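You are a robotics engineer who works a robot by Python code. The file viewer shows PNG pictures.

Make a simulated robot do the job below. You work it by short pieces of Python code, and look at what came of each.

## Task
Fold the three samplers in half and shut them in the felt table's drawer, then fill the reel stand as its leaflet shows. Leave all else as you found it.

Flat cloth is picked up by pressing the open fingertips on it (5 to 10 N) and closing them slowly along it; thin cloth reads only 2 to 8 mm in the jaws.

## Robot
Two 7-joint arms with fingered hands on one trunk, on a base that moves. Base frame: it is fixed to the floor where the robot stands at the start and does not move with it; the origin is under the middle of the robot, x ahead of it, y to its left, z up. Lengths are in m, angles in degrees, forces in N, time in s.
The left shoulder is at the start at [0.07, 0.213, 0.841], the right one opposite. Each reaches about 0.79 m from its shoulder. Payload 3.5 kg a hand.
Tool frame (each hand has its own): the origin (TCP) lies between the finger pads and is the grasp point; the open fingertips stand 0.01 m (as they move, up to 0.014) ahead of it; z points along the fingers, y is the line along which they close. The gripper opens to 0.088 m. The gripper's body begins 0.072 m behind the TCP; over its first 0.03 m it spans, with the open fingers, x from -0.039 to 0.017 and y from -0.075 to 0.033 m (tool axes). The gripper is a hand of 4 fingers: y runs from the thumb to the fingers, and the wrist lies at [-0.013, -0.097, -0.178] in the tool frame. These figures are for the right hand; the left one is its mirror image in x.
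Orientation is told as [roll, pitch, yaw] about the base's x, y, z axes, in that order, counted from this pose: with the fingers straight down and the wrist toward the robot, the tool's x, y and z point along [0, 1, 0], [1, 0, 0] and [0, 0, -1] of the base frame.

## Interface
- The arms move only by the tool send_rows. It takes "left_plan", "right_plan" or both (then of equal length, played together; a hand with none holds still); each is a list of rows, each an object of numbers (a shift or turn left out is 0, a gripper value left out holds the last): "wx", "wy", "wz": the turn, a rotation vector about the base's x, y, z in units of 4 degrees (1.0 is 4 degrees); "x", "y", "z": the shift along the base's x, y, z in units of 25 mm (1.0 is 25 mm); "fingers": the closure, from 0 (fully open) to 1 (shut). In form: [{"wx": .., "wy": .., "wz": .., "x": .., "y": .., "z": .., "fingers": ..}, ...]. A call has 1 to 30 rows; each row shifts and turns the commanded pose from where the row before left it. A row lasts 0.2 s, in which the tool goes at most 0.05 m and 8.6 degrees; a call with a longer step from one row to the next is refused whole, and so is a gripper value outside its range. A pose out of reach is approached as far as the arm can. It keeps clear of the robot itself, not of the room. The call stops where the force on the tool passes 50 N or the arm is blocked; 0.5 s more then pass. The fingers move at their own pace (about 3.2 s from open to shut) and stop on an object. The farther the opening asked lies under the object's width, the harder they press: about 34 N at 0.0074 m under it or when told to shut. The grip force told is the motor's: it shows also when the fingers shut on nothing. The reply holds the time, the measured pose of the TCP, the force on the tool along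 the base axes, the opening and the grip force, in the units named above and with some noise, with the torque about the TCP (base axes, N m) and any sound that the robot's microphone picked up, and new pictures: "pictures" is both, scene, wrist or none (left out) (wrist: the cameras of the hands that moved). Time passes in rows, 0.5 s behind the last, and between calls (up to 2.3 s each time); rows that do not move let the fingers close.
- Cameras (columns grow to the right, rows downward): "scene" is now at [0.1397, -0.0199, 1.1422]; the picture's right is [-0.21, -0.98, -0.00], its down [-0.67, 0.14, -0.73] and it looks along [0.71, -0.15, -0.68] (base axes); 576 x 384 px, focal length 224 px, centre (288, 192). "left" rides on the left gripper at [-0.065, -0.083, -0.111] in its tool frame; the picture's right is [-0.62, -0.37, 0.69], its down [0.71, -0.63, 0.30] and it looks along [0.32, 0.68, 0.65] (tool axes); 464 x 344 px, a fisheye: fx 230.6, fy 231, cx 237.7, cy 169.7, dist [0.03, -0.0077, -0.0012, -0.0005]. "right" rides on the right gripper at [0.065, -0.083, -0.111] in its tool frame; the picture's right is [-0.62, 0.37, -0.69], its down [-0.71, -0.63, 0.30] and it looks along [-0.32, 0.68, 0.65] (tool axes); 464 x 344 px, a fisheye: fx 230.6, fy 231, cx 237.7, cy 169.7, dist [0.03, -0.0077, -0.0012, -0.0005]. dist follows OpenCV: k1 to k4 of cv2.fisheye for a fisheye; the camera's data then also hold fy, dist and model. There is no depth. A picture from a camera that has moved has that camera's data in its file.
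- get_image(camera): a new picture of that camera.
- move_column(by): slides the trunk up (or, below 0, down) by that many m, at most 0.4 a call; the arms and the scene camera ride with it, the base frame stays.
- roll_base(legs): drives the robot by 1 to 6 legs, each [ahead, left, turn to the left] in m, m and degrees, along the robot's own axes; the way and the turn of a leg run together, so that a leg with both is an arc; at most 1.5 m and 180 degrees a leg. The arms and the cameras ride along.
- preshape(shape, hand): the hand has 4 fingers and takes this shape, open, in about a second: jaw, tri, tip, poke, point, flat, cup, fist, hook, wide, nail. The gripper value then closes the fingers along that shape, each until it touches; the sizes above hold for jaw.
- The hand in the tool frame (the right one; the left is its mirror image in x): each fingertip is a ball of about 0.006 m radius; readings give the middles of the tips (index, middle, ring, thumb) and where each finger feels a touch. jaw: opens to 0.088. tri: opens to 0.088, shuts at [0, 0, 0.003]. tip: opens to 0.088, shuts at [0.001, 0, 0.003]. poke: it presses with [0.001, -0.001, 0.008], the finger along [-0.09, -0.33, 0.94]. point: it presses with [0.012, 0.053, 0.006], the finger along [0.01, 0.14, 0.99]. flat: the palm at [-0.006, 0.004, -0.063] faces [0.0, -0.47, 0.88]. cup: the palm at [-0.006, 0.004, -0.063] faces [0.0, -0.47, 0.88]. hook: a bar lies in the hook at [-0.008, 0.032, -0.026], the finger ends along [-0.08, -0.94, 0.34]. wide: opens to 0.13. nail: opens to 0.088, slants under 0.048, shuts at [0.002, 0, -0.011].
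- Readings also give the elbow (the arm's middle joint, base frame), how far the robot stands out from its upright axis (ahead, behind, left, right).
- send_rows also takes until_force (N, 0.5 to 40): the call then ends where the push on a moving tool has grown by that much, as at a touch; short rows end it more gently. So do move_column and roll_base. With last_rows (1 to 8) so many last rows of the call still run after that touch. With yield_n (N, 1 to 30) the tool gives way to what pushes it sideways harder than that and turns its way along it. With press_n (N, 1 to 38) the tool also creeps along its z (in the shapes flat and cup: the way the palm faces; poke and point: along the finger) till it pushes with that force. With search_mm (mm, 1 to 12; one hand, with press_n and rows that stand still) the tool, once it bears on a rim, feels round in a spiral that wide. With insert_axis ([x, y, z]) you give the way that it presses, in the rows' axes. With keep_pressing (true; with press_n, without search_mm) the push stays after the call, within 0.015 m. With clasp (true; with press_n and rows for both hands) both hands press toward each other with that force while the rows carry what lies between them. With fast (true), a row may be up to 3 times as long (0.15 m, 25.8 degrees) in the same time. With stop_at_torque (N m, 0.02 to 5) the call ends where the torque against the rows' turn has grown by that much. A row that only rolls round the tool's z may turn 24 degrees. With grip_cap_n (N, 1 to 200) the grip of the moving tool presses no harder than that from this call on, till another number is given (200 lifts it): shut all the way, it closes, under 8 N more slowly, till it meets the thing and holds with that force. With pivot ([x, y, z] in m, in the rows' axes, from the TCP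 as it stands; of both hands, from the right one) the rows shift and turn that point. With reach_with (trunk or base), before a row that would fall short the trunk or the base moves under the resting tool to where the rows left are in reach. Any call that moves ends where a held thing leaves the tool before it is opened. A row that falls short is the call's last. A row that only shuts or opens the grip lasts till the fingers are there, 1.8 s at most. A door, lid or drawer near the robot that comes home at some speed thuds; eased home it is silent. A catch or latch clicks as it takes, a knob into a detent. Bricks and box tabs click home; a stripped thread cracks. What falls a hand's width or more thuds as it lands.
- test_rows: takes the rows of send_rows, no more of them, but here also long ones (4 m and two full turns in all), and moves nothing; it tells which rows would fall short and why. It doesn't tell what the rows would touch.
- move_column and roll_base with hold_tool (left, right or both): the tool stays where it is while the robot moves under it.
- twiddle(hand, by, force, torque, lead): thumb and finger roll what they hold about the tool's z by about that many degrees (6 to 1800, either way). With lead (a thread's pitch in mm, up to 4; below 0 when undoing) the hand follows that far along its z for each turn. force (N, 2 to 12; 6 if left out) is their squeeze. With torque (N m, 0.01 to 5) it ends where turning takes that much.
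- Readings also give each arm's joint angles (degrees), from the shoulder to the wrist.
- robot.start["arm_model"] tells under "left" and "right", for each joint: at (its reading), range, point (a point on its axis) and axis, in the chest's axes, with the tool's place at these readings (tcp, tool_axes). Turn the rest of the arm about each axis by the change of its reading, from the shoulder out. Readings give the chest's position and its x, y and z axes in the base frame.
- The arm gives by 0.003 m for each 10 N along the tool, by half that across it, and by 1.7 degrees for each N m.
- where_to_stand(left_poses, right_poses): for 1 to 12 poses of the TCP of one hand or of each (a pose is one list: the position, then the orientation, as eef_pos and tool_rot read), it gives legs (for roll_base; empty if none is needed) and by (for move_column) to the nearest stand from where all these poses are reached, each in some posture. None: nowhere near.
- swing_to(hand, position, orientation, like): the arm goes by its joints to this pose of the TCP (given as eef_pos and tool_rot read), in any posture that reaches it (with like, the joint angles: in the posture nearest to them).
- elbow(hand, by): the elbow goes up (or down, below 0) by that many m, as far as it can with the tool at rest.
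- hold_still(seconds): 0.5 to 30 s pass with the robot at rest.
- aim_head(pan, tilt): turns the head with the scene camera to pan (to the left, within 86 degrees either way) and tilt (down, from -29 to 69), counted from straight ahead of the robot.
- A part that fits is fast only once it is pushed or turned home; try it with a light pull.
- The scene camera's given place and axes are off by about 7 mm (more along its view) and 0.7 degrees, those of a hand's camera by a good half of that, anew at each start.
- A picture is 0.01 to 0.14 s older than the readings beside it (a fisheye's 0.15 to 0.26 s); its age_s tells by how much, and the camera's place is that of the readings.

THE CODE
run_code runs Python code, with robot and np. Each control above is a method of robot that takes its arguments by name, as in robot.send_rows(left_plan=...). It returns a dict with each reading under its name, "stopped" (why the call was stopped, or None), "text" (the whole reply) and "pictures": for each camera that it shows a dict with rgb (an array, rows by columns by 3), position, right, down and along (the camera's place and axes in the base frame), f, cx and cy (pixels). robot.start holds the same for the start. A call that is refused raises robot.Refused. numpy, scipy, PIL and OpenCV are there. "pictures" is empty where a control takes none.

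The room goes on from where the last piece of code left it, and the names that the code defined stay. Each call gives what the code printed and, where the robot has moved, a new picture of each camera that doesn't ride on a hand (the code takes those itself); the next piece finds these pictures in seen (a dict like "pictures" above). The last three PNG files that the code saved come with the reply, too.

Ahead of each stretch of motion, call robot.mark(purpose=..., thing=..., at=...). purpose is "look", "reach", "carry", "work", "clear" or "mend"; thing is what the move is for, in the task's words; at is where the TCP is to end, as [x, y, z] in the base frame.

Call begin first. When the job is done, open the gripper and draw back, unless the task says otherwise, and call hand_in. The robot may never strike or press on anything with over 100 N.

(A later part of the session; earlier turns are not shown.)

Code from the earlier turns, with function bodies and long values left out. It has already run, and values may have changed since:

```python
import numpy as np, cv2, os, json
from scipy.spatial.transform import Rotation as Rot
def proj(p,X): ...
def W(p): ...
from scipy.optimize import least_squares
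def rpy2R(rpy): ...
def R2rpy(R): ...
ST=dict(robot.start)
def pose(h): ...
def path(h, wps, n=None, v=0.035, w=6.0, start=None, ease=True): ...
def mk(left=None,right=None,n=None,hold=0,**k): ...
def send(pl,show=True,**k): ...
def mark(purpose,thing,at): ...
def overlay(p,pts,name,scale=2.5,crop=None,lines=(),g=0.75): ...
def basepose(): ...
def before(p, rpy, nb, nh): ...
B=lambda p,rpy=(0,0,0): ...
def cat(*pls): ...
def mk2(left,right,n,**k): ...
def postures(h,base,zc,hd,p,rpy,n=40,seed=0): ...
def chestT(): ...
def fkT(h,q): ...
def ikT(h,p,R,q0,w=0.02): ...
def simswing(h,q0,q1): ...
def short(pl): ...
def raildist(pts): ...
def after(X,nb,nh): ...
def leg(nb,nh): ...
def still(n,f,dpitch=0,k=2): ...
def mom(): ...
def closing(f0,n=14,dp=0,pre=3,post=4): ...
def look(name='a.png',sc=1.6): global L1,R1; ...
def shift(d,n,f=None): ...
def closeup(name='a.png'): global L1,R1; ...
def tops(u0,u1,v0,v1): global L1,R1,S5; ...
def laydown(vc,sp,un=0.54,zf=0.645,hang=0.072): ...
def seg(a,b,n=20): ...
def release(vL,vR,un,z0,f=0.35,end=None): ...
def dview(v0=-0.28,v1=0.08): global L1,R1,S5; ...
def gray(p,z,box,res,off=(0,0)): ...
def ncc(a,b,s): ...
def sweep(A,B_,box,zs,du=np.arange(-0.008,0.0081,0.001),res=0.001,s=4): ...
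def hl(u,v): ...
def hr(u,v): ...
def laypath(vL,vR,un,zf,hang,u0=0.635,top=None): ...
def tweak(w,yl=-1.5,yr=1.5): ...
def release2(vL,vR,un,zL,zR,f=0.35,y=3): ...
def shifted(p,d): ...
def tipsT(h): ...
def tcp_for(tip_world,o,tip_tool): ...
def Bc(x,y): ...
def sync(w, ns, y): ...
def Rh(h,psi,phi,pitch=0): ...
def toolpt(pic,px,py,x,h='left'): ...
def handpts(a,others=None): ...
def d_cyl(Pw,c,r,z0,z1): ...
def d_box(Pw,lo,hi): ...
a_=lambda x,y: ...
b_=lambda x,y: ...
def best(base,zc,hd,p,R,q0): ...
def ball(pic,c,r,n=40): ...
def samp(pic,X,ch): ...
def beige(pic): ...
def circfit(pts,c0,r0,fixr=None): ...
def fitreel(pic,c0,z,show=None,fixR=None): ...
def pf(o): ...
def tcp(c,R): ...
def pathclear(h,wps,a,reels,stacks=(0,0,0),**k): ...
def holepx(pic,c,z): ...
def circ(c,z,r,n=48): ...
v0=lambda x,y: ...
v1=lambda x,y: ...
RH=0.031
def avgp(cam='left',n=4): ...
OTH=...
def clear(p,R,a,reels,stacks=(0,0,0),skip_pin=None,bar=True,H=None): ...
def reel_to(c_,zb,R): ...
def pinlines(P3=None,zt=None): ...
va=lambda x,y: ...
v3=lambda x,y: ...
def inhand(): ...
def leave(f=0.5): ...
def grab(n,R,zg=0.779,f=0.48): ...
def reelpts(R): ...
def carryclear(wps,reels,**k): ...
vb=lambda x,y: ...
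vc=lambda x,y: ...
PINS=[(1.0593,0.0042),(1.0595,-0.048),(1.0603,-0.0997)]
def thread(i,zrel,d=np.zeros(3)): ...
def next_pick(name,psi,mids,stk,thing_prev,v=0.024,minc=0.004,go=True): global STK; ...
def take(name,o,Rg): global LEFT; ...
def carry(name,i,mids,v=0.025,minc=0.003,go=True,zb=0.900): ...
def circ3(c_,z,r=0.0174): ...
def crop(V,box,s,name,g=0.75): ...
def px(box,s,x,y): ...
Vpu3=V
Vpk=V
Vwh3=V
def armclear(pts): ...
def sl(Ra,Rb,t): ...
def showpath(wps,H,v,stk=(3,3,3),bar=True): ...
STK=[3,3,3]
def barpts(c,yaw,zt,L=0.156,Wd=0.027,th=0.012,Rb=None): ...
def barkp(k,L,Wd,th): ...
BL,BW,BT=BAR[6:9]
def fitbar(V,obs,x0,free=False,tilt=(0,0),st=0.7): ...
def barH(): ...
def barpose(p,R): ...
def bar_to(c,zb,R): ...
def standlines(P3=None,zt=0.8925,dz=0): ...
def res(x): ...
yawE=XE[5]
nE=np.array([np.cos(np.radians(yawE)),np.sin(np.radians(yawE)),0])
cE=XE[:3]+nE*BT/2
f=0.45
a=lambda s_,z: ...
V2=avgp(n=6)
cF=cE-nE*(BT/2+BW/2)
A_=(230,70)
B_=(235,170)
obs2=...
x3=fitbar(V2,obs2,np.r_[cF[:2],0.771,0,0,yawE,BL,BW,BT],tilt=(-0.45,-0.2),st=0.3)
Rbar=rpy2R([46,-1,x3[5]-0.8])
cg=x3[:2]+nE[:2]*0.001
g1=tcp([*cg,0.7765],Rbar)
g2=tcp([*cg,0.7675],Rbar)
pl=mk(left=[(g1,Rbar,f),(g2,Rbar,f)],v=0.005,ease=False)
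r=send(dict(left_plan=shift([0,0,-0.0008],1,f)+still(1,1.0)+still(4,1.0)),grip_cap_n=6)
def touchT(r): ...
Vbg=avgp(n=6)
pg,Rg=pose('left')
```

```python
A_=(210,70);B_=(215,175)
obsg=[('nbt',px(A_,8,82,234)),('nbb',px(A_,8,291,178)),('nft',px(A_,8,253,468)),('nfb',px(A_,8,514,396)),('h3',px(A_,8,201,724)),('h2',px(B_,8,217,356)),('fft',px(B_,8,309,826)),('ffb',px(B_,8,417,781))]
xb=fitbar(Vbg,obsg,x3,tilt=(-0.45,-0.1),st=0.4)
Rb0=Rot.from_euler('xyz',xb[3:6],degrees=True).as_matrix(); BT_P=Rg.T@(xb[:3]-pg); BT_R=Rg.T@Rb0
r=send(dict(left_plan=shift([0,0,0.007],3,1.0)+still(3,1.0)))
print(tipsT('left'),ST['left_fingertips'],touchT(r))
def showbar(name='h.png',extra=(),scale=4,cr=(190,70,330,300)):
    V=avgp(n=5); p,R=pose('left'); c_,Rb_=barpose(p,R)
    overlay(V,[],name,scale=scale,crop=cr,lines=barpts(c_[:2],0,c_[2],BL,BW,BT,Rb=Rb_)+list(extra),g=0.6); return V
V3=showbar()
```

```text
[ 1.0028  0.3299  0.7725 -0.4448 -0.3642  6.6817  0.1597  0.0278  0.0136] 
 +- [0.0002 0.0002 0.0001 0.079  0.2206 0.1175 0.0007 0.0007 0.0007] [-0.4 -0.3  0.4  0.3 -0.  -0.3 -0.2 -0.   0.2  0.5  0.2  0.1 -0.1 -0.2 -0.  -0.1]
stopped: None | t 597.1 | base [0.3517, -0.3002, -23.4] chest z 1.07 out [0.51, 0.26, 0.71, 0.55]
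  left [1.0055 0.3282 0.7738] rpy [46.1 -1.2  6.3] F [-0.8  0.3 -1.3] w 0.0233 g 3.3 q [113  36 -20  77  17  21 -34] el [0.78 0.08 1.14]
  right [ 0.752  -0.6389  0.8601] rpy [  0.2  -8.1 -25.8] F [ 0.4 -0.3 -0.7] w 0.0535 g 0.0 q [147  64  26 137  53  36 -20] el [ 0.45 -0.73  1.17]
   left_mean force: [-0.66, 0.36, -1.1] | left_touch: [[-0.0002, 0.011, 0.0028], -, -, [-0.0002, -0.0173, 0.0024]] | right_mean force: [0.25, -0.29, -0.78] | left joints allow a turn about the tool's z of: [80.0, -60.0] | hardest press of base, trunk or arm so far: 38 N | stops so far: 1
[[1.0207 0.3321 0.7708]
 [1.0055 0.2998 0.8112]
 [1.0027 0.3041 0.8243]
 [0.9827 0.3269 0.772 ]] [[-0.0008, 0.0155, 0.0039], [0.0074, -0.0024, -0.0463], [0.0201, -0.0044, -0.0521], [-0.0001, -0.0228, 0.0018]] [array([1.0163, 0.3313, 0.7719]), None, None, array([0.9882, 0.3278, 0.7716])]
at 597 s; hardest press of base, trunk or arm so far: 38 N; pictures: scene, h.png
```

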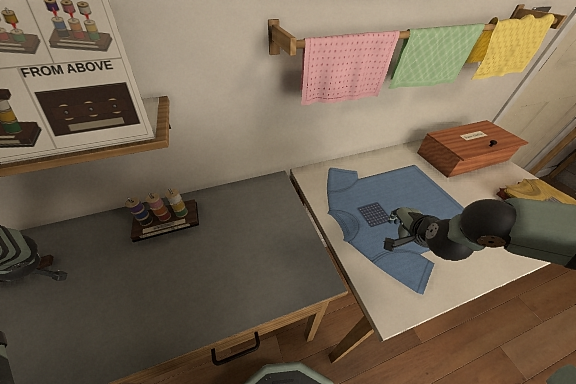

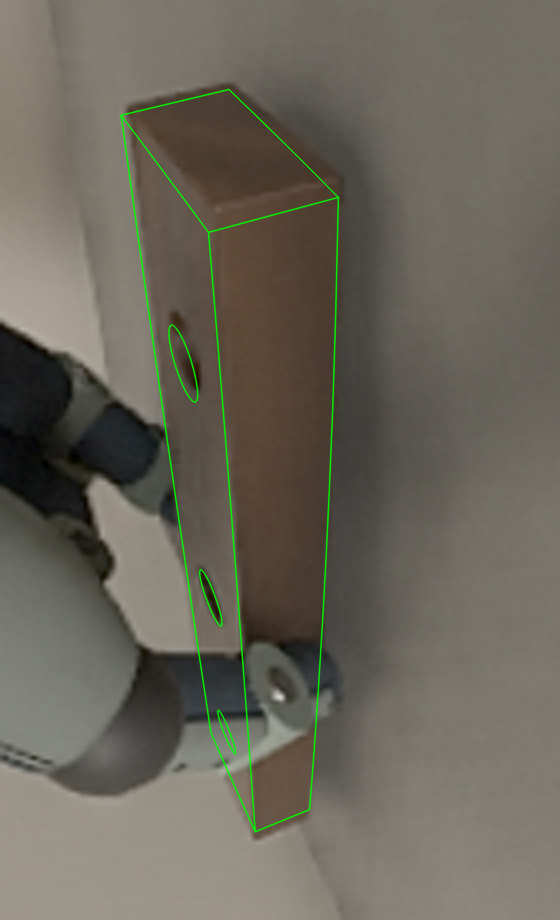

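```python
V4=avgp(n=6)
d_=np.abs(np.asarray(V4['rgb'],float)-np.asarray(V3['rgb'],float)).mean(2); print(d_[80:290,210:300].max(),d_[80:290,210:300].mean())
crop(V4,(210,70,300,185),8,'a.png',g=0.55); crop(V4,(215,175,300,290),8,'b.png',g=0.55)
r=robot.get_image(camera='left'); print(r['text'][:600])
```

```text
3.4555555555555535 1.0339847148736039
taken
at 597 s; hardest press of base, trunk or arm so far: 38 N; pictures: a.png, b.png
```

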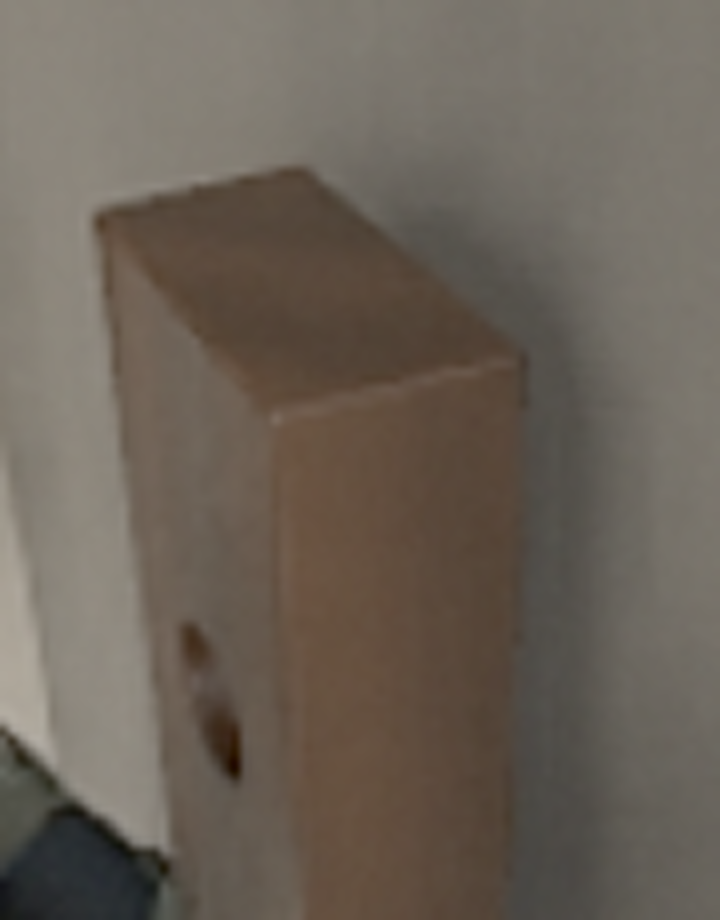

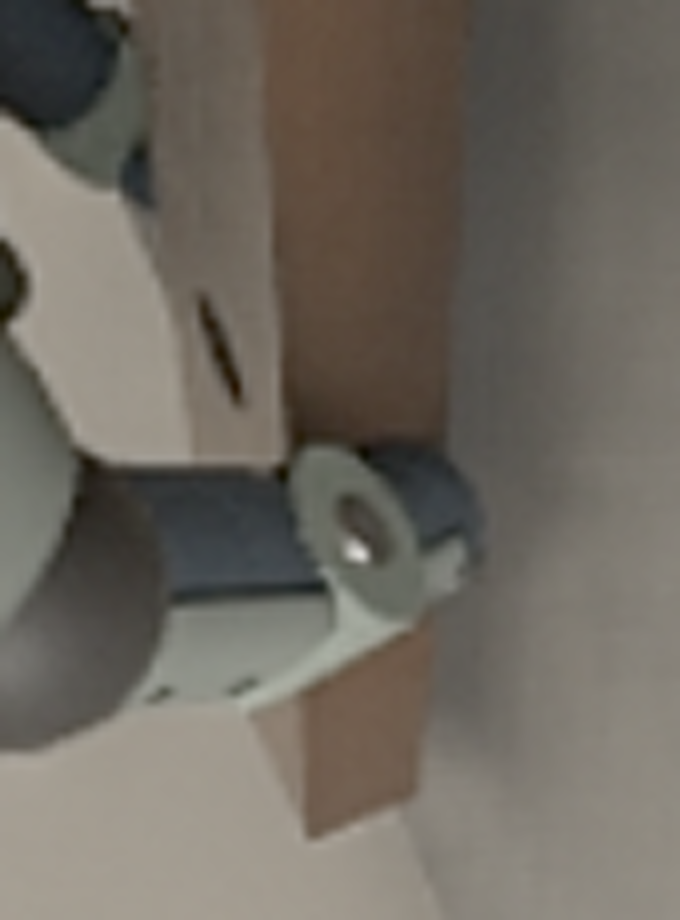

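```python
obs4=[('nbt',px(A_,8,96,216)),('nbb',px(A_,8,305,166)),('nft',px(A_,8,276,419)),('nfb',px(A_,8,526,356)),('h3',px(A_,8,211,701)),('h2',px(B_,8,221,350)),('fft',px(B_,8,309,842)),('ffb',px(B_,8,415,795))]
p4,R4=pose('left'); x4=fitbar(V4,obs4,xb+np.r_[0,0,0.006,np.zeros(6)],tilt=(-0.45,-0.3),st=10)
xb_=fitbar(Vbg,obsg,x3,tilt=(-0.45,-0.1),st=10)
print(p4-pg)
```

```text
[ 1.004   0.3306  0.7785  0.6522 -1.3439  8.3355  0.1597  0.0278  0.0136] 
 +- [0.0002 0.0002 0.0001 0.0851 0.2775 0.1244 0.0007 0.0007 0.0007] [-0.  -0.3 -0.1  0.2 -0.  -0.1 -0.2 -0.   0.4  0.2  0.1  0.1 -0.3 -0.1  0.1  0. ]
[ 1.0028  0.3299  0.7726 -0.4339 -0.4797  6.6888  0.1597  0.0278  0.0136] 
 +- [0.0002 0.0002 0.0001 0.0818 0.2651 0.1182 0.0007 0.0007 0.0007] [-0.4 -0.2  0.4  0.3  0.1 -0.3 -0.2 -0.1  0.2  0.5  0.2  0.1 -0.1 -0.2 -0.  -0.1]
[0.0007 0.0005 0.0062]
at 597 s; hardest press of base, trunk or arm so far: 38 N; pictures: none, as the robot has not moved
```

```python
Rb4=Rot.from_euler('xyz',x4[3:6],degrees=True).as_matrix(); BT_P=R4.T@(x4[:3]-p4); BT_R=R4.T@Rb4
Rq=Rot.from_euler('xyz',[-0.45,-5.0,0.3],degrees=True).as_matrix()@BT_R.T; print(R2rpy(Rq))
pre=bar_to((1.006,-0.03),0.877,Rq)
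wps=[(p4+[-0.002,-0.02,0.02],sl(R4,Rq,0.05),1.0),(np.array([0.998,0.21,0.83]),sl(R4,Rq,0.4),1.0),(np.array([0.996,0.06,0.87]),sl(R4,Rq,0.9),1.0),(pre,Rq,1.0)]
HB=np.r_[handpts(0.0195,OTH),barH()]
_,L=path('left',wps,v=0.022); print([(round(c[0],3),c[1]) for c in (clear(p_,R_,0,[],STK,H=HB,bar=False) for p_,R_,f_ in L)][-12:])
pl=mk(left=wps,v=0.022,hold=2); assert short(pl)[0]==0
mark('carry','top bar onto the three pins',bar_to(PINS[1],0.878,Rq))
r=send(pl); print(touchT(r))
V5=showbar(extra=standlines(),scale=3.5,cr=(130,0,400,300))
```

```text
[45.1264 -4.8923 -1.7047]
[(0.06, 'stand'), (0.055, 'stack0'), (0.042, 'stack0'), (0.033, 'stack0'), (0.029, 'stack0'), (0.024, 'stack0'), (0.017, 'stack0'), (0.015, 'stack0'), (0.014, 'stack0'), (0.016, 'stack0'), (0.014, 'stack1'), (0.012, 'stack1')]
stopped: None | t 602.6 | base [0.3517, -0.3002, -23.4] chest z 1.0703 out [0.59, 0.26, 0.36, 0.55]
  left [ 1.0074 -0.0326  0.8863] rpy [45.3 -4.5 -1.5] F [-1.   0.3 -0.8] w 0.021 g 3.1 q [131  -4  10 104  54   8  -3] el [ 0.74 -0.13  1.24]
  right [ 0.752  -0.6402  0.8597] rpy [  0.3  -8.  -25.8] F [ 0.2 -0.1 -0.8] w 0.0535 g 0.0 q [147  64  26 137  53  36 -20] el [ 0.45 -0.73  1.17]
   left_mean force: [-0.78, 0.5, -0.84] | left_touch: [[0.0002, 0.0106, 0.0032], -, -, [0.0009, -0.0167, 0.0024]] | right_mean force: [0.19, -0.29, -0.74] | left joints allow a turn about the tool's z of: [180.0, -70.0] | hardest press of base, trunk or arm so far: 38 N | stops so far: 1
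[array([ 1.0182, -0.0305,  0.885 ]), None, None, array([ 0.9909, -0.0299,  0.8839])]
at 603 s; hardest press of base, trunk or arm so far: 38 N; pictures: scene, h.png
```

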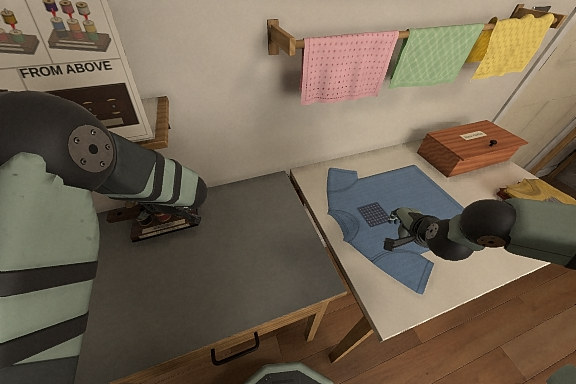

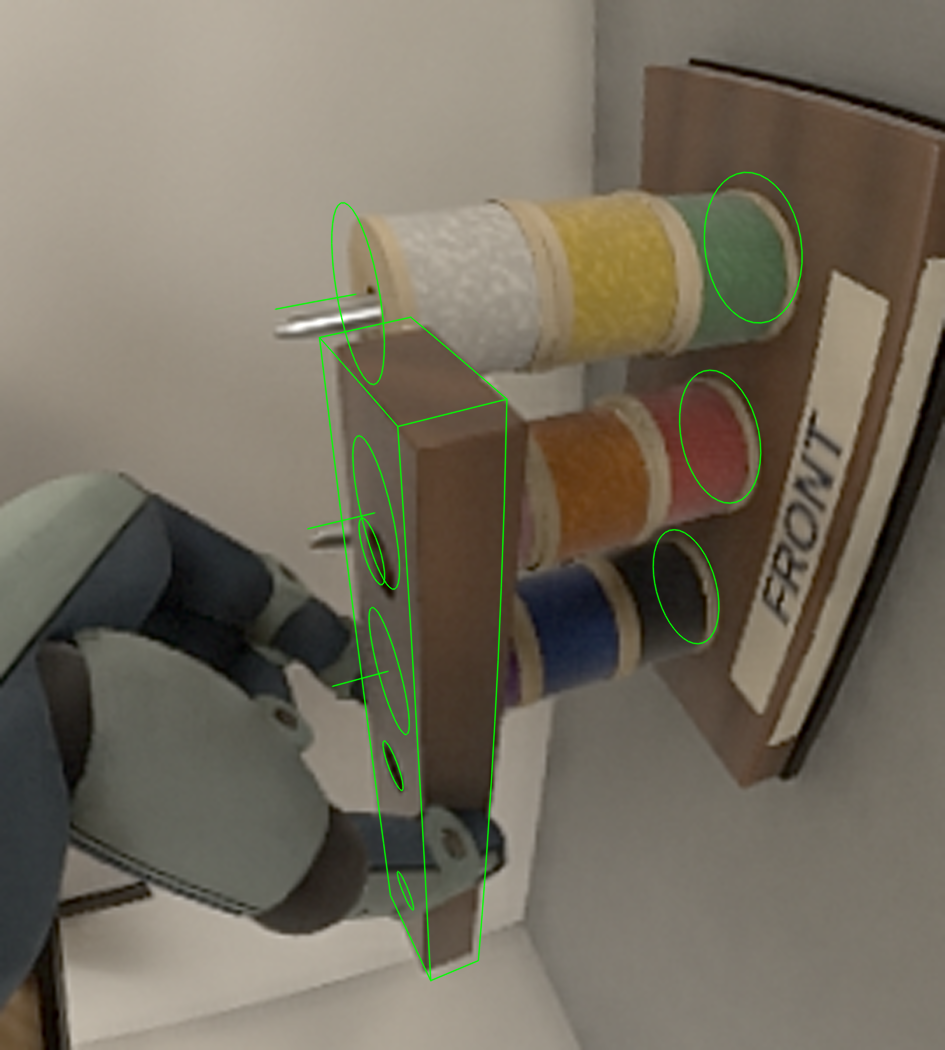

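```python
V5=avgp(n=8); p5,R5=pose('left')
crop(V5,(200,70,300,185),8,'a.png',g=0.55); crop(V5,(215,175,300,290),8,'b.png',g=0.55); crop(V5,(290,0,440,240),4,'c.png',g=0.55)
```

```text
at 603 s; hardest press of base, trunk or arm so far: 38 N; pictures: a.png, b.png, c.png
```

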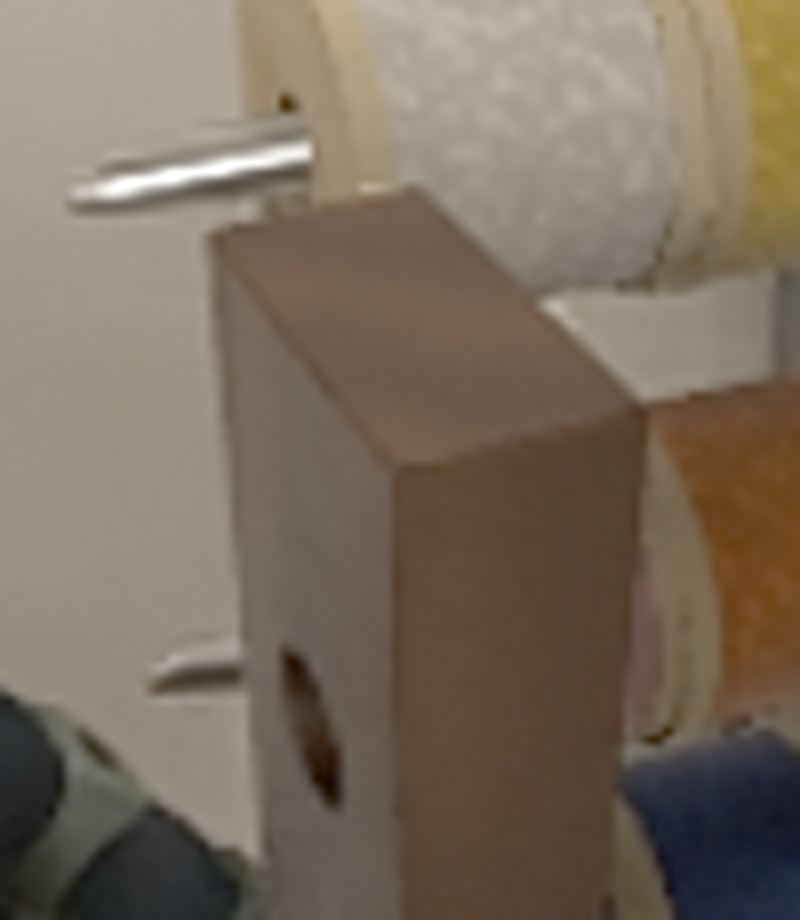

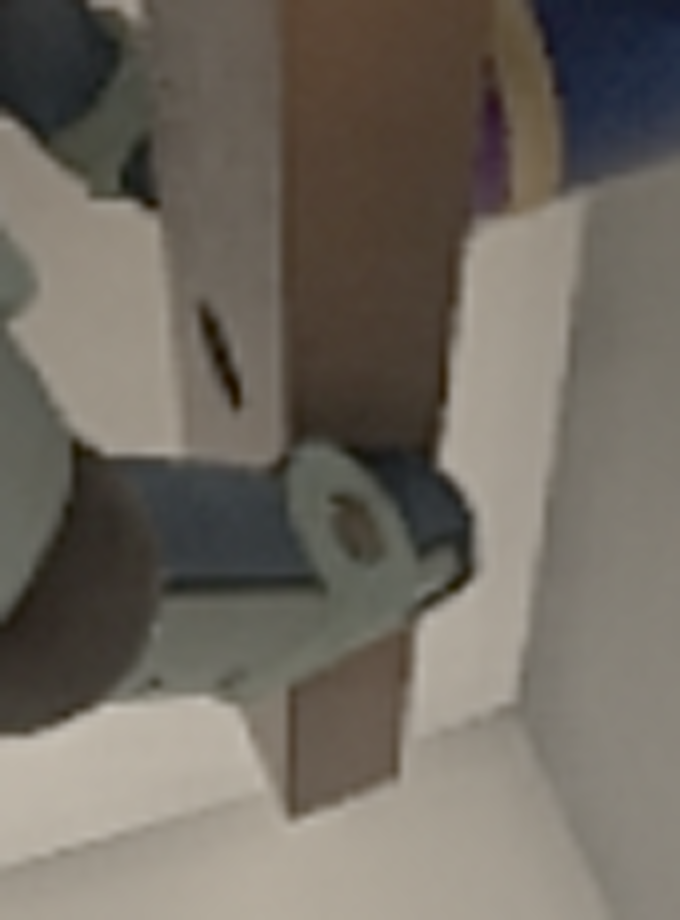

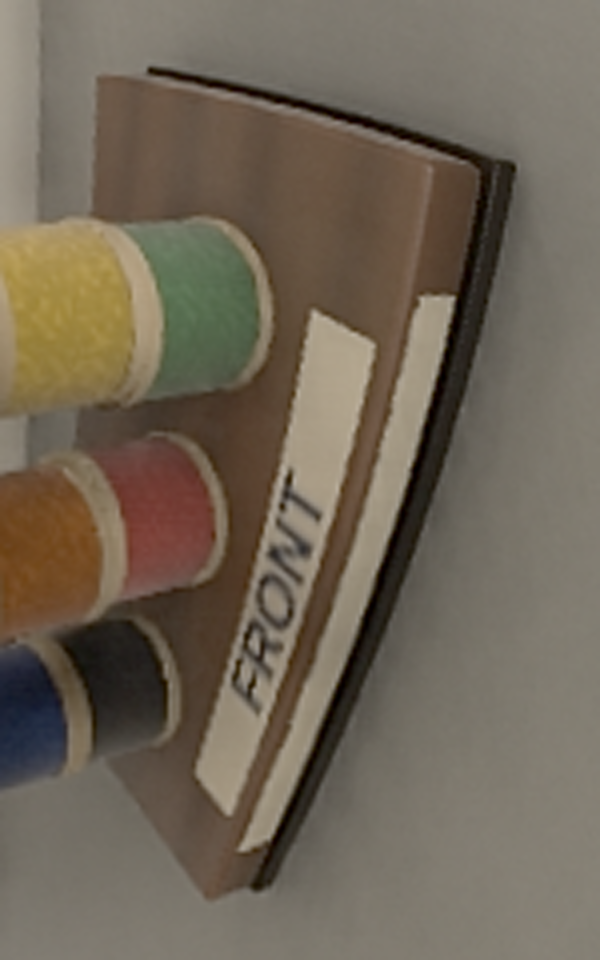

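```python
crop(Vwh3,(180,230,330,344),6,'a.png',g=0.55); crop(Vpk,(180,230,360,344),6,'b.png',g=0.55); crop(Vpu3,(180,230,400,344),5,'c.png',g=0.55)
```

```text
at 603 s; hardest press of base, trunk or arm so far: 38 N; pictures: a.png, b.png, c.png
```

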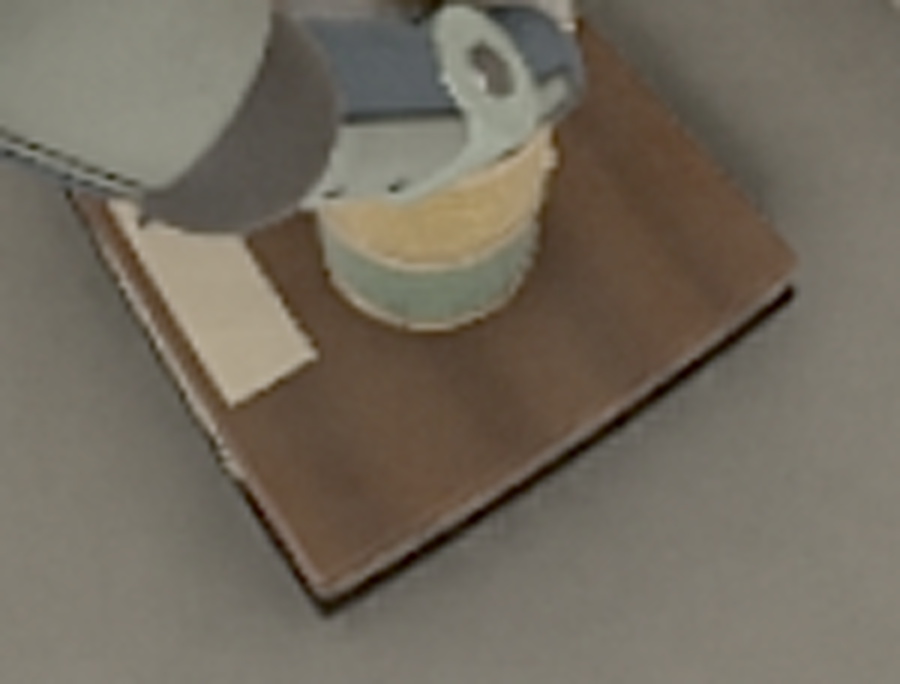

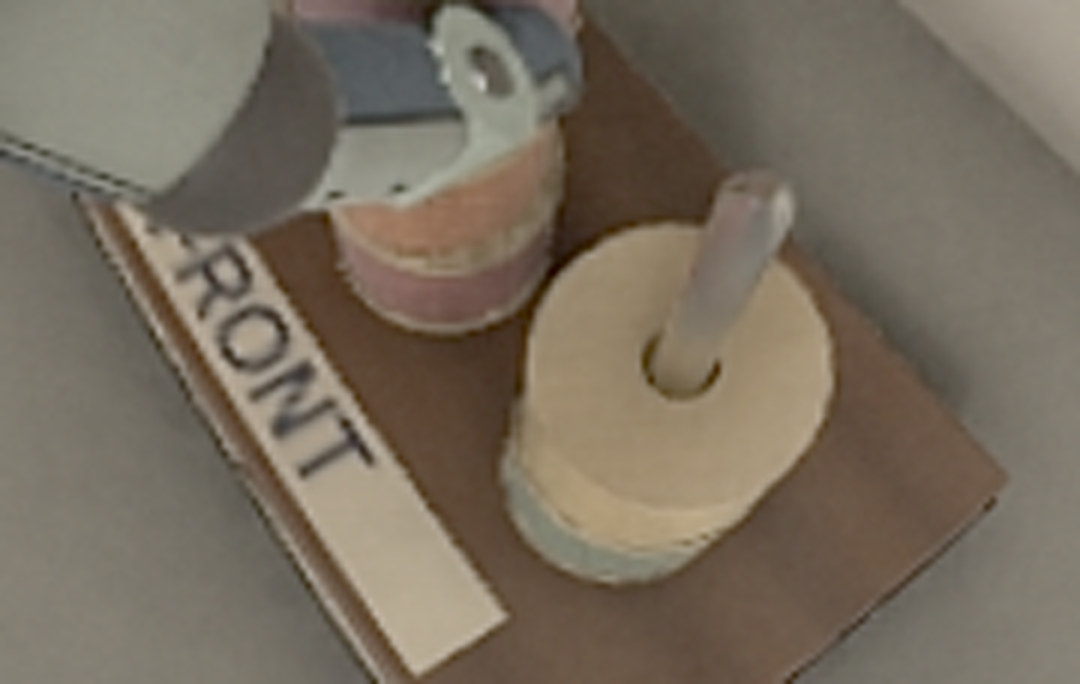

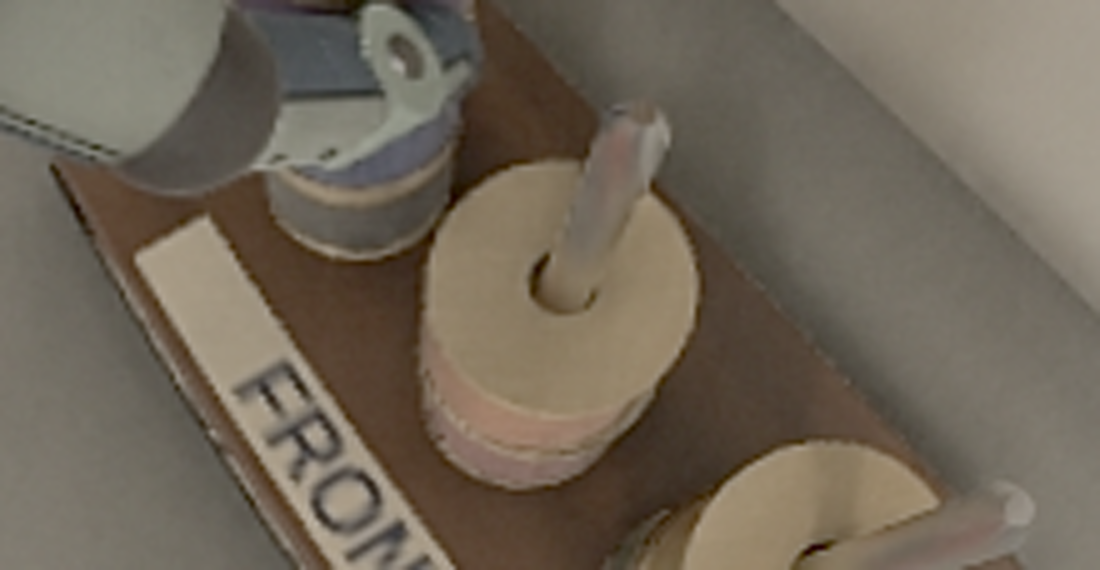

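```python
def sp(k,g):
    Hp,l1,l2,lv,b1,b2,bv,S=g
    if k[0]=='p': return np.array([0,{'L':S,'M':0,'R':-S}[k[1]],Hp if len(k)==2 else RH*int(k[2])])
    sv=1 if k[2]=='L' else -1
    if k[0]=='l': return np.array([-(l1 if k[1]=='f' else l2),sv*lv,0.0004])
    return np.array([-b1 if k[1]=='f' else b2,sv*bv,0])
A0=(180,230)
OB=[(Vwh3,0,[('lfR',px(A0,6,230,406)),('lbR',px(A0,6,320,355)),('bfR',px(A0,6,322,592)),('bbR',px(A0,6,797,262))],{'pR':(1.0599,-0.0999)}),
    (Vpk,0,[('lfR',px(A0,6,419,676)),('lbR',px(A0,6,509,617)),('bbR',px(A0,6,1008,480)),('pR',px(A0,6,757,187)),('pR2',px(A0,6,684,365))],{'pM':(1.059,-0.0482)}),
    (Vpu3,0,[('lfL',px(A0,5,135,258)),('lbL',px(A0,5,207,214)),('pM',px(A0,5,645,113)),('pR',px(A0,5,1016,505)),('pM2',px(A0,5,570,282))],{'pL':(1.0588,0.0045)})]
C0=(290,0);A1=(200,70)
o5=[('lbR',px(C0,4,312,309)),('lfR',px(C0,4,377,346)),('lbL',px(C0,4,194,774)),('lfL',px(C0,4,231,817)),('bbR',px(C0,4,98,75)),('bfR',px(C0,4,434,161)),('bfL',px(C0,4,210,902)),('pR',px(A1,8,68,197)),('pM',px(A1,8,150,679))]
def bundle(new):
    views=OB+[(V,1,o,{}) for V,o in new]; n=len(views)
    def res(x):
        g=x[:8]; base_=x[8:14]; newo=x[14:20]; out=[]
        for i,(V,isnew,obs,p3) in enumerate(views):
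            e=x[20+6*i:26+6*i]; ps=base_+e+(newo if isnew else 0); Rs=Rot.from_euler('xyz',ps[3:],degrees=True).as_matrix()
            for k,q in obs: out+=list((proj(V,W(Rs@sp(k,g)+ps[:3]))-q)/(0.8 if k[0]=='b' or len(k)==3 and k[0]=='p' else 0.4))
            for k,q in p3.items(): out+=list(((Rs@sp(k,g)+ps[:3])[:2]-q)/0.0005)
            out+=list(e[:3]/0.0005)+list(e[3:]/0.12)
        out+=list(newo[:3]/0.005)+list(newo[3:]/1.0)+list(base_[3:5]/0.6)+[(g[7]-0.052)/0.0001,(base_[2]-0.784)/0.002]
        return np.array(out)
    x0=np.r_[0.108,0.045,0.025,0.06,0.05,0.05,0.09,0.052,1.0595,-0.048,0.784,0,0,0.3,np.zeros(6+6*n)]
    s=least_squares(res,x0,x_scale=np.r_[[.001]*8,np.tile([.001]*3+[1]*3,2+n)]); x=s.x; cov=np.linalg.inv(s.jac.T@s.jac)
    print('geom',np.round(x[:8],4),'\nold',np.round(x[8:14],4),'cost',round(2*s.cost,1),len(s.fun)-len(x))
    outs=[]
    for i in range(len(OB),n):
        def pm(x):
            ps=x[8:14]+x[14:20]+x[20+6*i:26+6*i]; Rs=Rot.from_euler('xyz',ps[3:],degrees=True).as_matrix(); return np.r_[Rs@sp('pM',x[:8])+ps[:3],ps[3:]]
        J=np.array([(pm(x+1e-6*np.eye(len(x))[j])-pm(x))/1e-6 for j in range(len(x))]).T
        print('middle tip, rpy',np.round(pm(x),4),'+-',np.round(np.sqrt(np.diag(J@cov@J.T)),4)); outs.append(pm(x))
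    return x,outs,s
xs,outs,s_=bundle([(V5,o5)]); print(np.round(s_.fun,1))
A_=(200,70);B_=(215,175)
obs5=[('nbt',px(A_,8,209,234)),('nbb',px(A_,8,417,184)),('nft',px(A_,8,395,469)),('nfb',px(A_,8,648,404)),('h3',px(A_,8,311,725)),('h2',px(B_,8,221,355)),('fft',px(B_,8,290,821)),('ffb',px(B_,8,400,778))]
c_,Rb_=barpose(p5,R5); print('expected',c_,Rot.from_matrix(Rb_).as_euler('xyz',degrees=True))
x5=fitbar(V5,obs5,np.r_[c_,0,-5,0,BL,BW,BT],tilt=(0,-5),st=10)
```

```text
geom [0.1103 0.0434 0.0272 0.0598 0.0474 0.0464 0.0925 0.0518] 
old [ 1.0601 -0.0478  0.783  -0.6036 -0.1862  1.1052] cost 70.6 42
middle tip, rpy [ 1.0609 -0.0425  0.8923 -0.491   0.5675  1.0106] +- [0.0008 0.0005 0.0003 0.2608 0.4908 0.2449]
[ 0.6  0.5 -0.4  0.4 -0.4 -0.1  0.6 -0.5  0.8  1.8 -0.6 -0.9  0.2  0.8 -0.3 -0.3 -0.9  0.   0.2 -0.3  0.1 -0.1  1.5  1.4 -0.3 -1.4  0.2  3.1 -0.9 -0.3  0.3
 -0.5 -0.5 -0.  -0.7 -0.5  0.4  0.4 -1.4  0.8  1.8  1.4 -0.1 -1.2  1.6  2.7  1.6  1.1 -0.6 -0.5  0.7  0.3  0.3  0.5 -0.4 -0.8  0.8 -1.4 -0.3  0.1  1.5 -0.4
 -0.7  0.5 -0.9  1.1  0.4 -0.5 -0.7  1.5 -0.   0.1 -0.   0.   0.1 -0.  -0.   0.9 -0.2  0.1  0.7 -0.1 -1.  -0.3 -2.2 -0.5]
expected [ 1.006  -0.0299  0.8909] [-0.2627 -4.614   0.5433]
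[ 1.006  -0.0291  0.8905  0.3714 -4.2276 -1.8536  0.1597  0.0278  0.0136] 
 +- [0.0002 0.0002 0.0001 0.0828 0.2716 0.1171 0.0007 0.0007 0.0007] [-0.4 -0.4  0.1  0.3  0.  -0.2 -0.2  0.1  0.4  0.2  0.2 -0.1  0.   0.1 -0.2 -0. ]
at 603 s; hardest press of base, trunk or arm so far: 38 N; pictures: none, as the robot has not moved
```

```python
def setbar(x,p,R):
    global BT_P,BT_R
    BT_P=R.T@(x[:3]-p); BT_R=R.T@Rot.from_euler('xyz',x[3:6],degrees=True).as_matrix()
setbar(x5,p5,R5)
def barb_to(c,R): return np.array(c,float)-R@(BT_P+BT_R@[0,0,-BT])
S_=outs[0]
Rq=Rot.from_euler('xyz',[S_[3],-4.3,S_[5]],degrees=True).as_matrix()@BT_R.T; print(R2rpy(Rq))
hovq=barb_to(S_[:3]+[0.0002,0,0.006],Rq)
wps=[(barb_to([1.022,-0.037,0.895],Rq),sl(R5,Rq,0.6),1.0),(hovq,Rq,1.0)]
PINS_old=list(PINS); PINS=[tuple((Rot.from_euler('z',S_[5],degrees=True).as_matrix()@[0,s,0]+S_[:3])[:2]) for s in (0.052,0,-0.052)]; ZP=0.8925
HB=np.r_[handpts(0.0195,OTH),barH()]
showpath(wps,HB,0.009,bar=False)
pl=mk(left=wps,v=0.009,hold=2); assert short(pl)[0]==0
r=send(pl,until_force=4); print(touchT(r))
V6=showbar(extra=standlines(),scale=4,cr=(190,60,400,300)); p6,R6=pose('left')
```

```text
[44.4368 -4.5664  1.4083]
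[ 1.009 -0.034  0.889] [45. -5. -1.] 0.012 stack1 tab 0.117 | m 23 arm 0.055 [129.   0.  15. 101.  60.  10.  -8.]
[ 1.012 -0.036  0.895] [45. -5. -1.] 0.013 stack1 tab 0.123 | m 23 arm 0.048 [129.   0.  15. 100.  60.   9.  -9.]
[ 1.017 -0.038  0.901] [45. -5. -0.] 0.016 pin1 tab 0.129 | m 23 arm 0.040 [130.   0.  15.  98.  60.   7. -10.]
[ 1.022 -0.04   0.904] [45. -5.  0.] 0.012 pin1 tab 0.133 | m 23 arm 0.033 [129.  -0.  15.  96.  60.   6. -11.]
[ 1.028 -0.042  0.906] [45. -5.  0.] 0.008 pin1 tab 0.134 | m 23 arm 0.027 [129.  -0.  15.  94.  60.   5. -12.]
[ 1.035 -0.043  0.906] [45. -5.  1.] 0.006 pin1 tab 0.134 | m 23 arm 0.021 [128.  -0.  15.  92.  60.   4. -13.]
[ 1.043 -0.044  0.907] [45. -5.  1.] 0.006 pin1 tab 0.135 | m 23 arm 0.015 [127.  -0.  15.  89.  60.   4. -15.]
[ 1.051 -0.045  0.908] [45. -5.  1.] 0.005 pin0 tab 0.135 | m 23 arm 0.009 [126.  -0.  15.  86.  60.   3. -16.]
[ 1.058 -0.046  0.908] [44. -5.  1.] 0.005 pin0 tab 0.135 | m 23 arm 0.004 [125.  -0.  15.  83.  60.   2. -18.]
[ 1.062 -0.046  0.908] [44. -5.  1.] 0.005 pin0 tab 0.135 | m 23 arm 0.001 [124.   0.  15.  82.  60.   2. -18.]
stopped: None | t 605.9 | base [0.3517, -0.3002, -23.4] chest z 1.0703 out [0.64, 0.26, 0.36, 0.55]
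  left [ 1.0614 -0.0457  0.907 ] rpy [44.4 -4.8  1.2] F [-0.9  0.3 -1.1] w 0.0218 g 3.2 q [126  -6   7  86  53  -2 -12] el [ 0.75 -0.13  1.22]
  right [ 0.7519 -0.6402  0.8597] rpy [  0.3  -8.  -25.8] F [-0.2 -0.3 -0.6] w 0.0535 g 0.1 q [147  64  26 137  53  36 -20] el [ 0.45 -0.73  1.17]
   left_mean force: [-0.76, 0.38, -1.03] | left_touch: [[-0.0001, 0.011, 0.0048], -, -, [0.0017, -0.017, 0.0033]] | right_mean force: [0.29, -0.25, -0.66] | left joints allow a turn about the tool's z of: [110.0, -50.0] | hardest press of base, trunk or arm so far: 38 N | stops so far: 1
[array([ 1.0726, -0.0421,  0.9044]), None, None, array([ 1.0445, -0.0425,  0.9044])]
at 606 s; hardest press of base, trunk or arm so far: 38 N; pictures: scene, h.png
```

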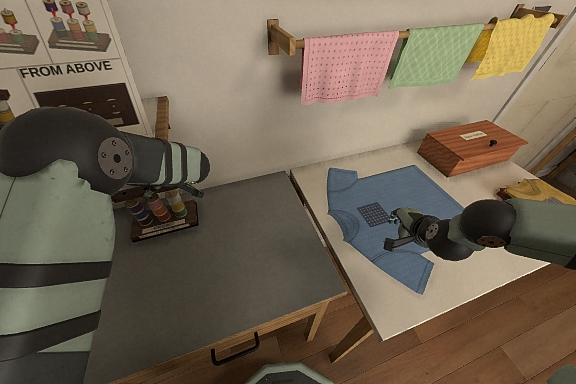

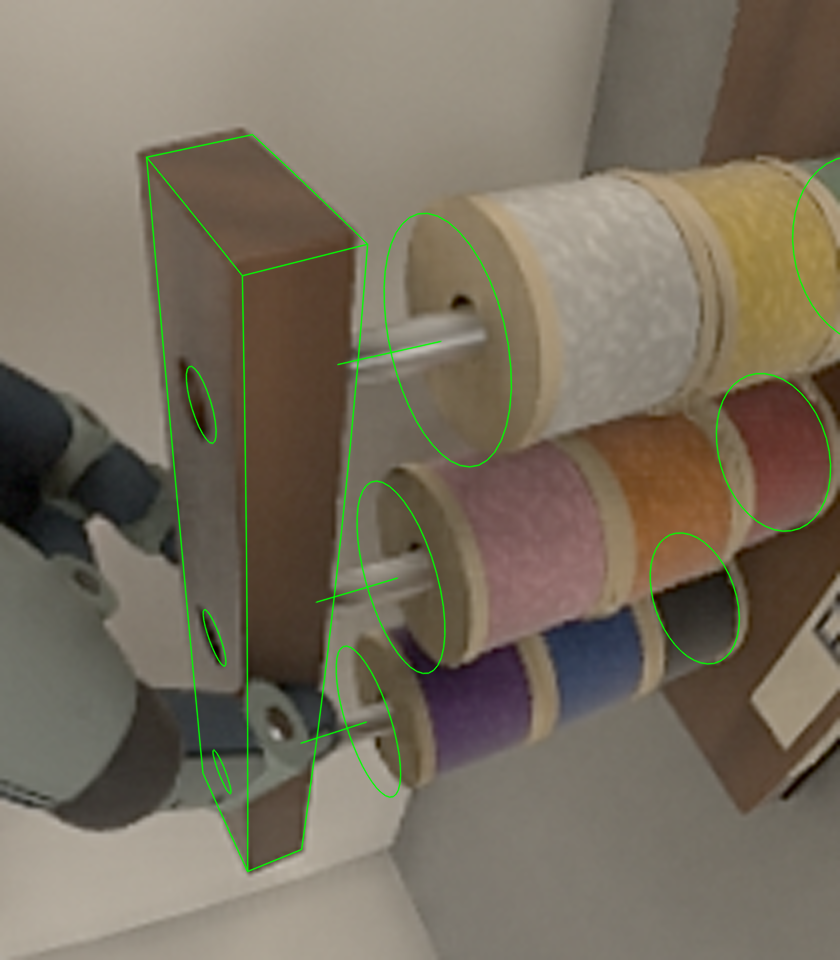

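```python
V6=avgp(n=8)
crop(V6,(215,75,330,185),8,'a.png',g=0.55); crop(V6,(215,175,330,290),8,'b.png',g=0.55); crop(V6,(345,10,464,280),4,'c.png',g=0.55)
```

```text
at 606 s; hardest press of base, trunk or arm so far: 38 N; pictures: a.png, b.png, c.png
```

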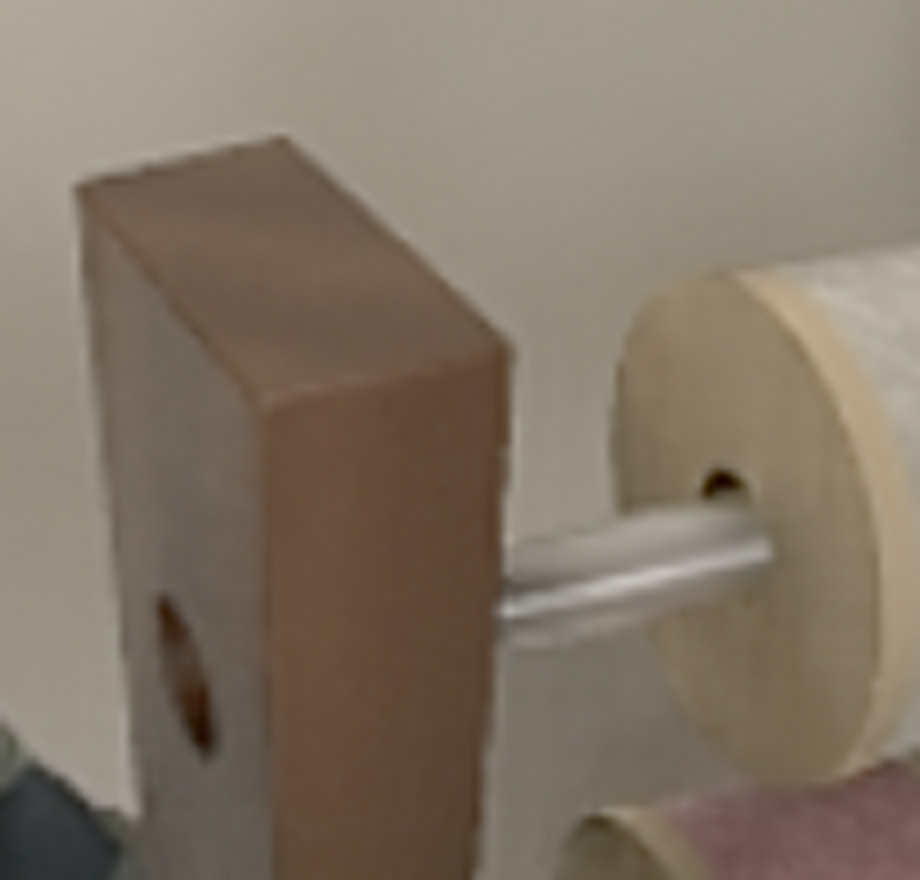

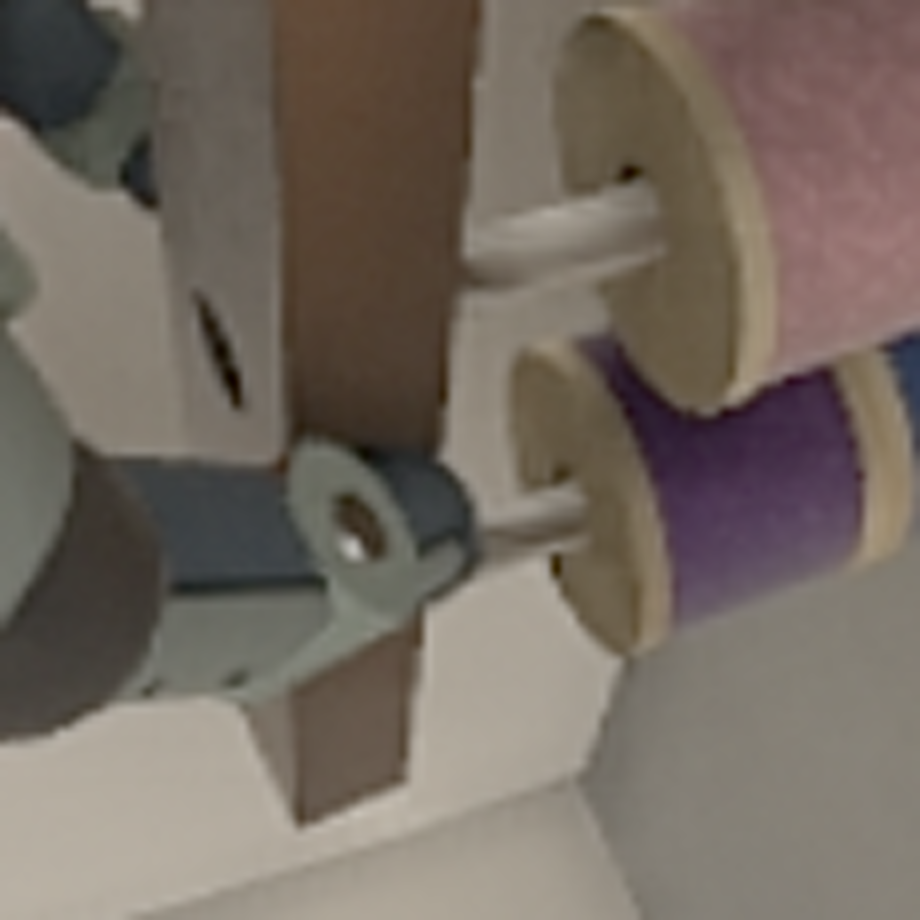

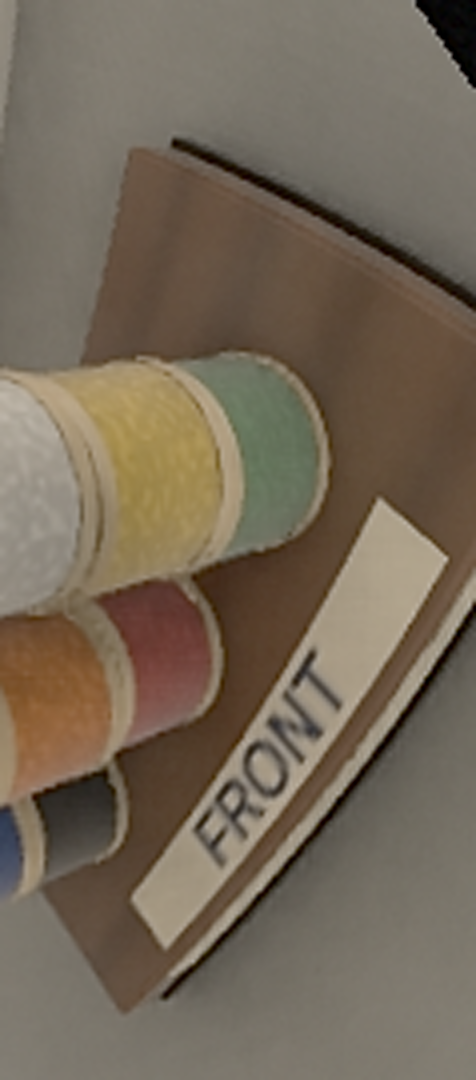

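```python
RH=0.030
C0=(345,10);A_=(215,75);B_=(215,175)
o6=[('lbR',px(C0,4,380,496)),('lfR',px(C0,4,449,558)),('lbL',px(C0,4,131,901)),('lfL',px(C0,4,167,951)),('bbR',px(C0,4,131,148)),('bfL',px(C0,4,124,1015)),('pR3',px(A_,8,742,548)),('pM3',px(B_,8,640,224)),('pL3',px(B_,8,570,515))]
xs,outs,s_=bundle([(V5,o5),(V6,o6)])
obs6=[('nbt',px(A_,8,76,186)),('nbb',px(A_,8,285,135)),('nft',px(A_,8,264,409)),('nfb',px(A_,8,515,348)),('h3',px(A_,8,186,676)),('h2',px(B_,8,219,351)),('fft',px(B_,8,299,828)),('ffb',px(B_,8,409,781))]
c_,Rb_=barpose(p6,R6)
x6=fitbar(V6,obs6,np.r_[c_,0,-5,0,BL,BW,BT],tilt=(0,-5),st=10)
S_=outs[1]; Rs=Rot.from_euler('xyz',S_[3:],degrees=True).as_matrix(); Rb_=Rot.from_euler('xyz',x6[3:6],degrees=True).as_matrix()
for s in (1,0,-1): print(s,'hole bottom - tip',np.round(1000*((x6[:3]+Rb_@[0,0.052*s,-BT])-(S_[:3]+Rs@[0,0.052*s,0])),1))
```

```text
geom [0.1095 0.0441 0.0279 0.0598 0.0478 0.0455 0.0921 0.0518] 
old [ 1.0607 -0.0479  0.7836 -0.674  -0.5018  1.0702] cost 82.3 60
middle tip, rpy [ 1.0601 -0.043   0.8924 -0.4649  0.0343  1.037 ] +- [0.0006 0.0004 0.0002 0.1678 0.4045 0.1607]
middle tip, rpy [ 1.0594 -0.0442  0.8928 -0.4286 -0.0367  1.195 ] +- [0.0005 0.0005 0.0004 0.1833 0.406  0.1393]
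[ 1.0599 -0.0427  0.9115 -0.8031 -4.9004  1.5454  0.1597  0.0278  0.0136] 
 +- [0.0002 0.0002 0.0001 0.0821 0.2729 0.1201 0.0007 0.0007 0.0007] [-0.2 -0.3  0.   0.3 -0.1  0.1 -0.1 -0.3  0.3  0.2  0.6  0.1 -0.1 -0.2 -0.4  0.1]
1 hole bottom - tip [1.4 1.3 4.8]
0 hole bottom - tip [1.7 1.3 5.1]
-1 hole bottom - tip [2.  1.3 5.5]
at 606 s; hardest press of base, trunk or arm so far: 38 N; pictures: none, as the robot has not moved
```

```python
setbar(x6,p6,R6)
Rq=Rot.from_euler('xyz',[S_[3],-4.3,S_[5]],degrees=True).as_matrix()@BT_R.T
PINS=[tuple((Rs@[0,s,0]+S_[:3])[:2]) for s in (0.052,0,-0.052)]
wps=[(barb_to(S_[:3]+[0.0003,0,0.002],Rq),Rq,1.0),(barb_to(S_[:3]+[0.0004,0,-0.006],Rq),Rq,1.0)]
pl=mk(left=wps,v=0.002,ease=False,hold=2); print(len(pl['left_plan'])); assert short(pl)[0]==0
r=send(pl,until_force=1.5); print(touchT(r))
V7=showbar(extra=standlines(),scale=4,cr=(190,60,400,300)); p7,R7=pose('left')
```

```text
8
stopped: None | t 607.7 | base [0.3517, -0.3002, -23.4] chest z 1.0703 out [0.64, 0.26, 0.36, 0.55]
  left [ 1.0608 -0.0469  0.8964] rpy [44.7 -4.3  0.7] F [-0.7  0.2 -1.1] w 0.0218 g 2.9 q [125  -6   7  86  52  -1 -12] el [ 0.76 -0.13  1.21]
  right [ 0.752  -0.6403  0.8597] rpy [  0.3  -8.  -25.8] F [ 0.4 -0.4 -0.8] w 0.0535 g 0.1 q [147  64  26 137  53  36 -20] el [ 0.45 -0.73  1.17]
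   left_mean force: [-0.77, 0.35, -0.94] | left_touch: [[-0.0001, 0.0114, 0.0038], -, -, [0.0008, -0.0171, 0.0027]] | right_mean force: [0.28, -0.27, -0.66] | left joints allow a turn about the tool's z of: [110.0, -50.0] | hardest press of base, trunk or arm so far: 38 N | stops so far: 1
[array([ 1.0724, -0.0441,  0.8945]), None, None, array([ 1.0438, -0.0446,  0.8938])]
at 608 s; hardest press of base, trunk or arm so far: 38 N; pictures: scene, h.png
```

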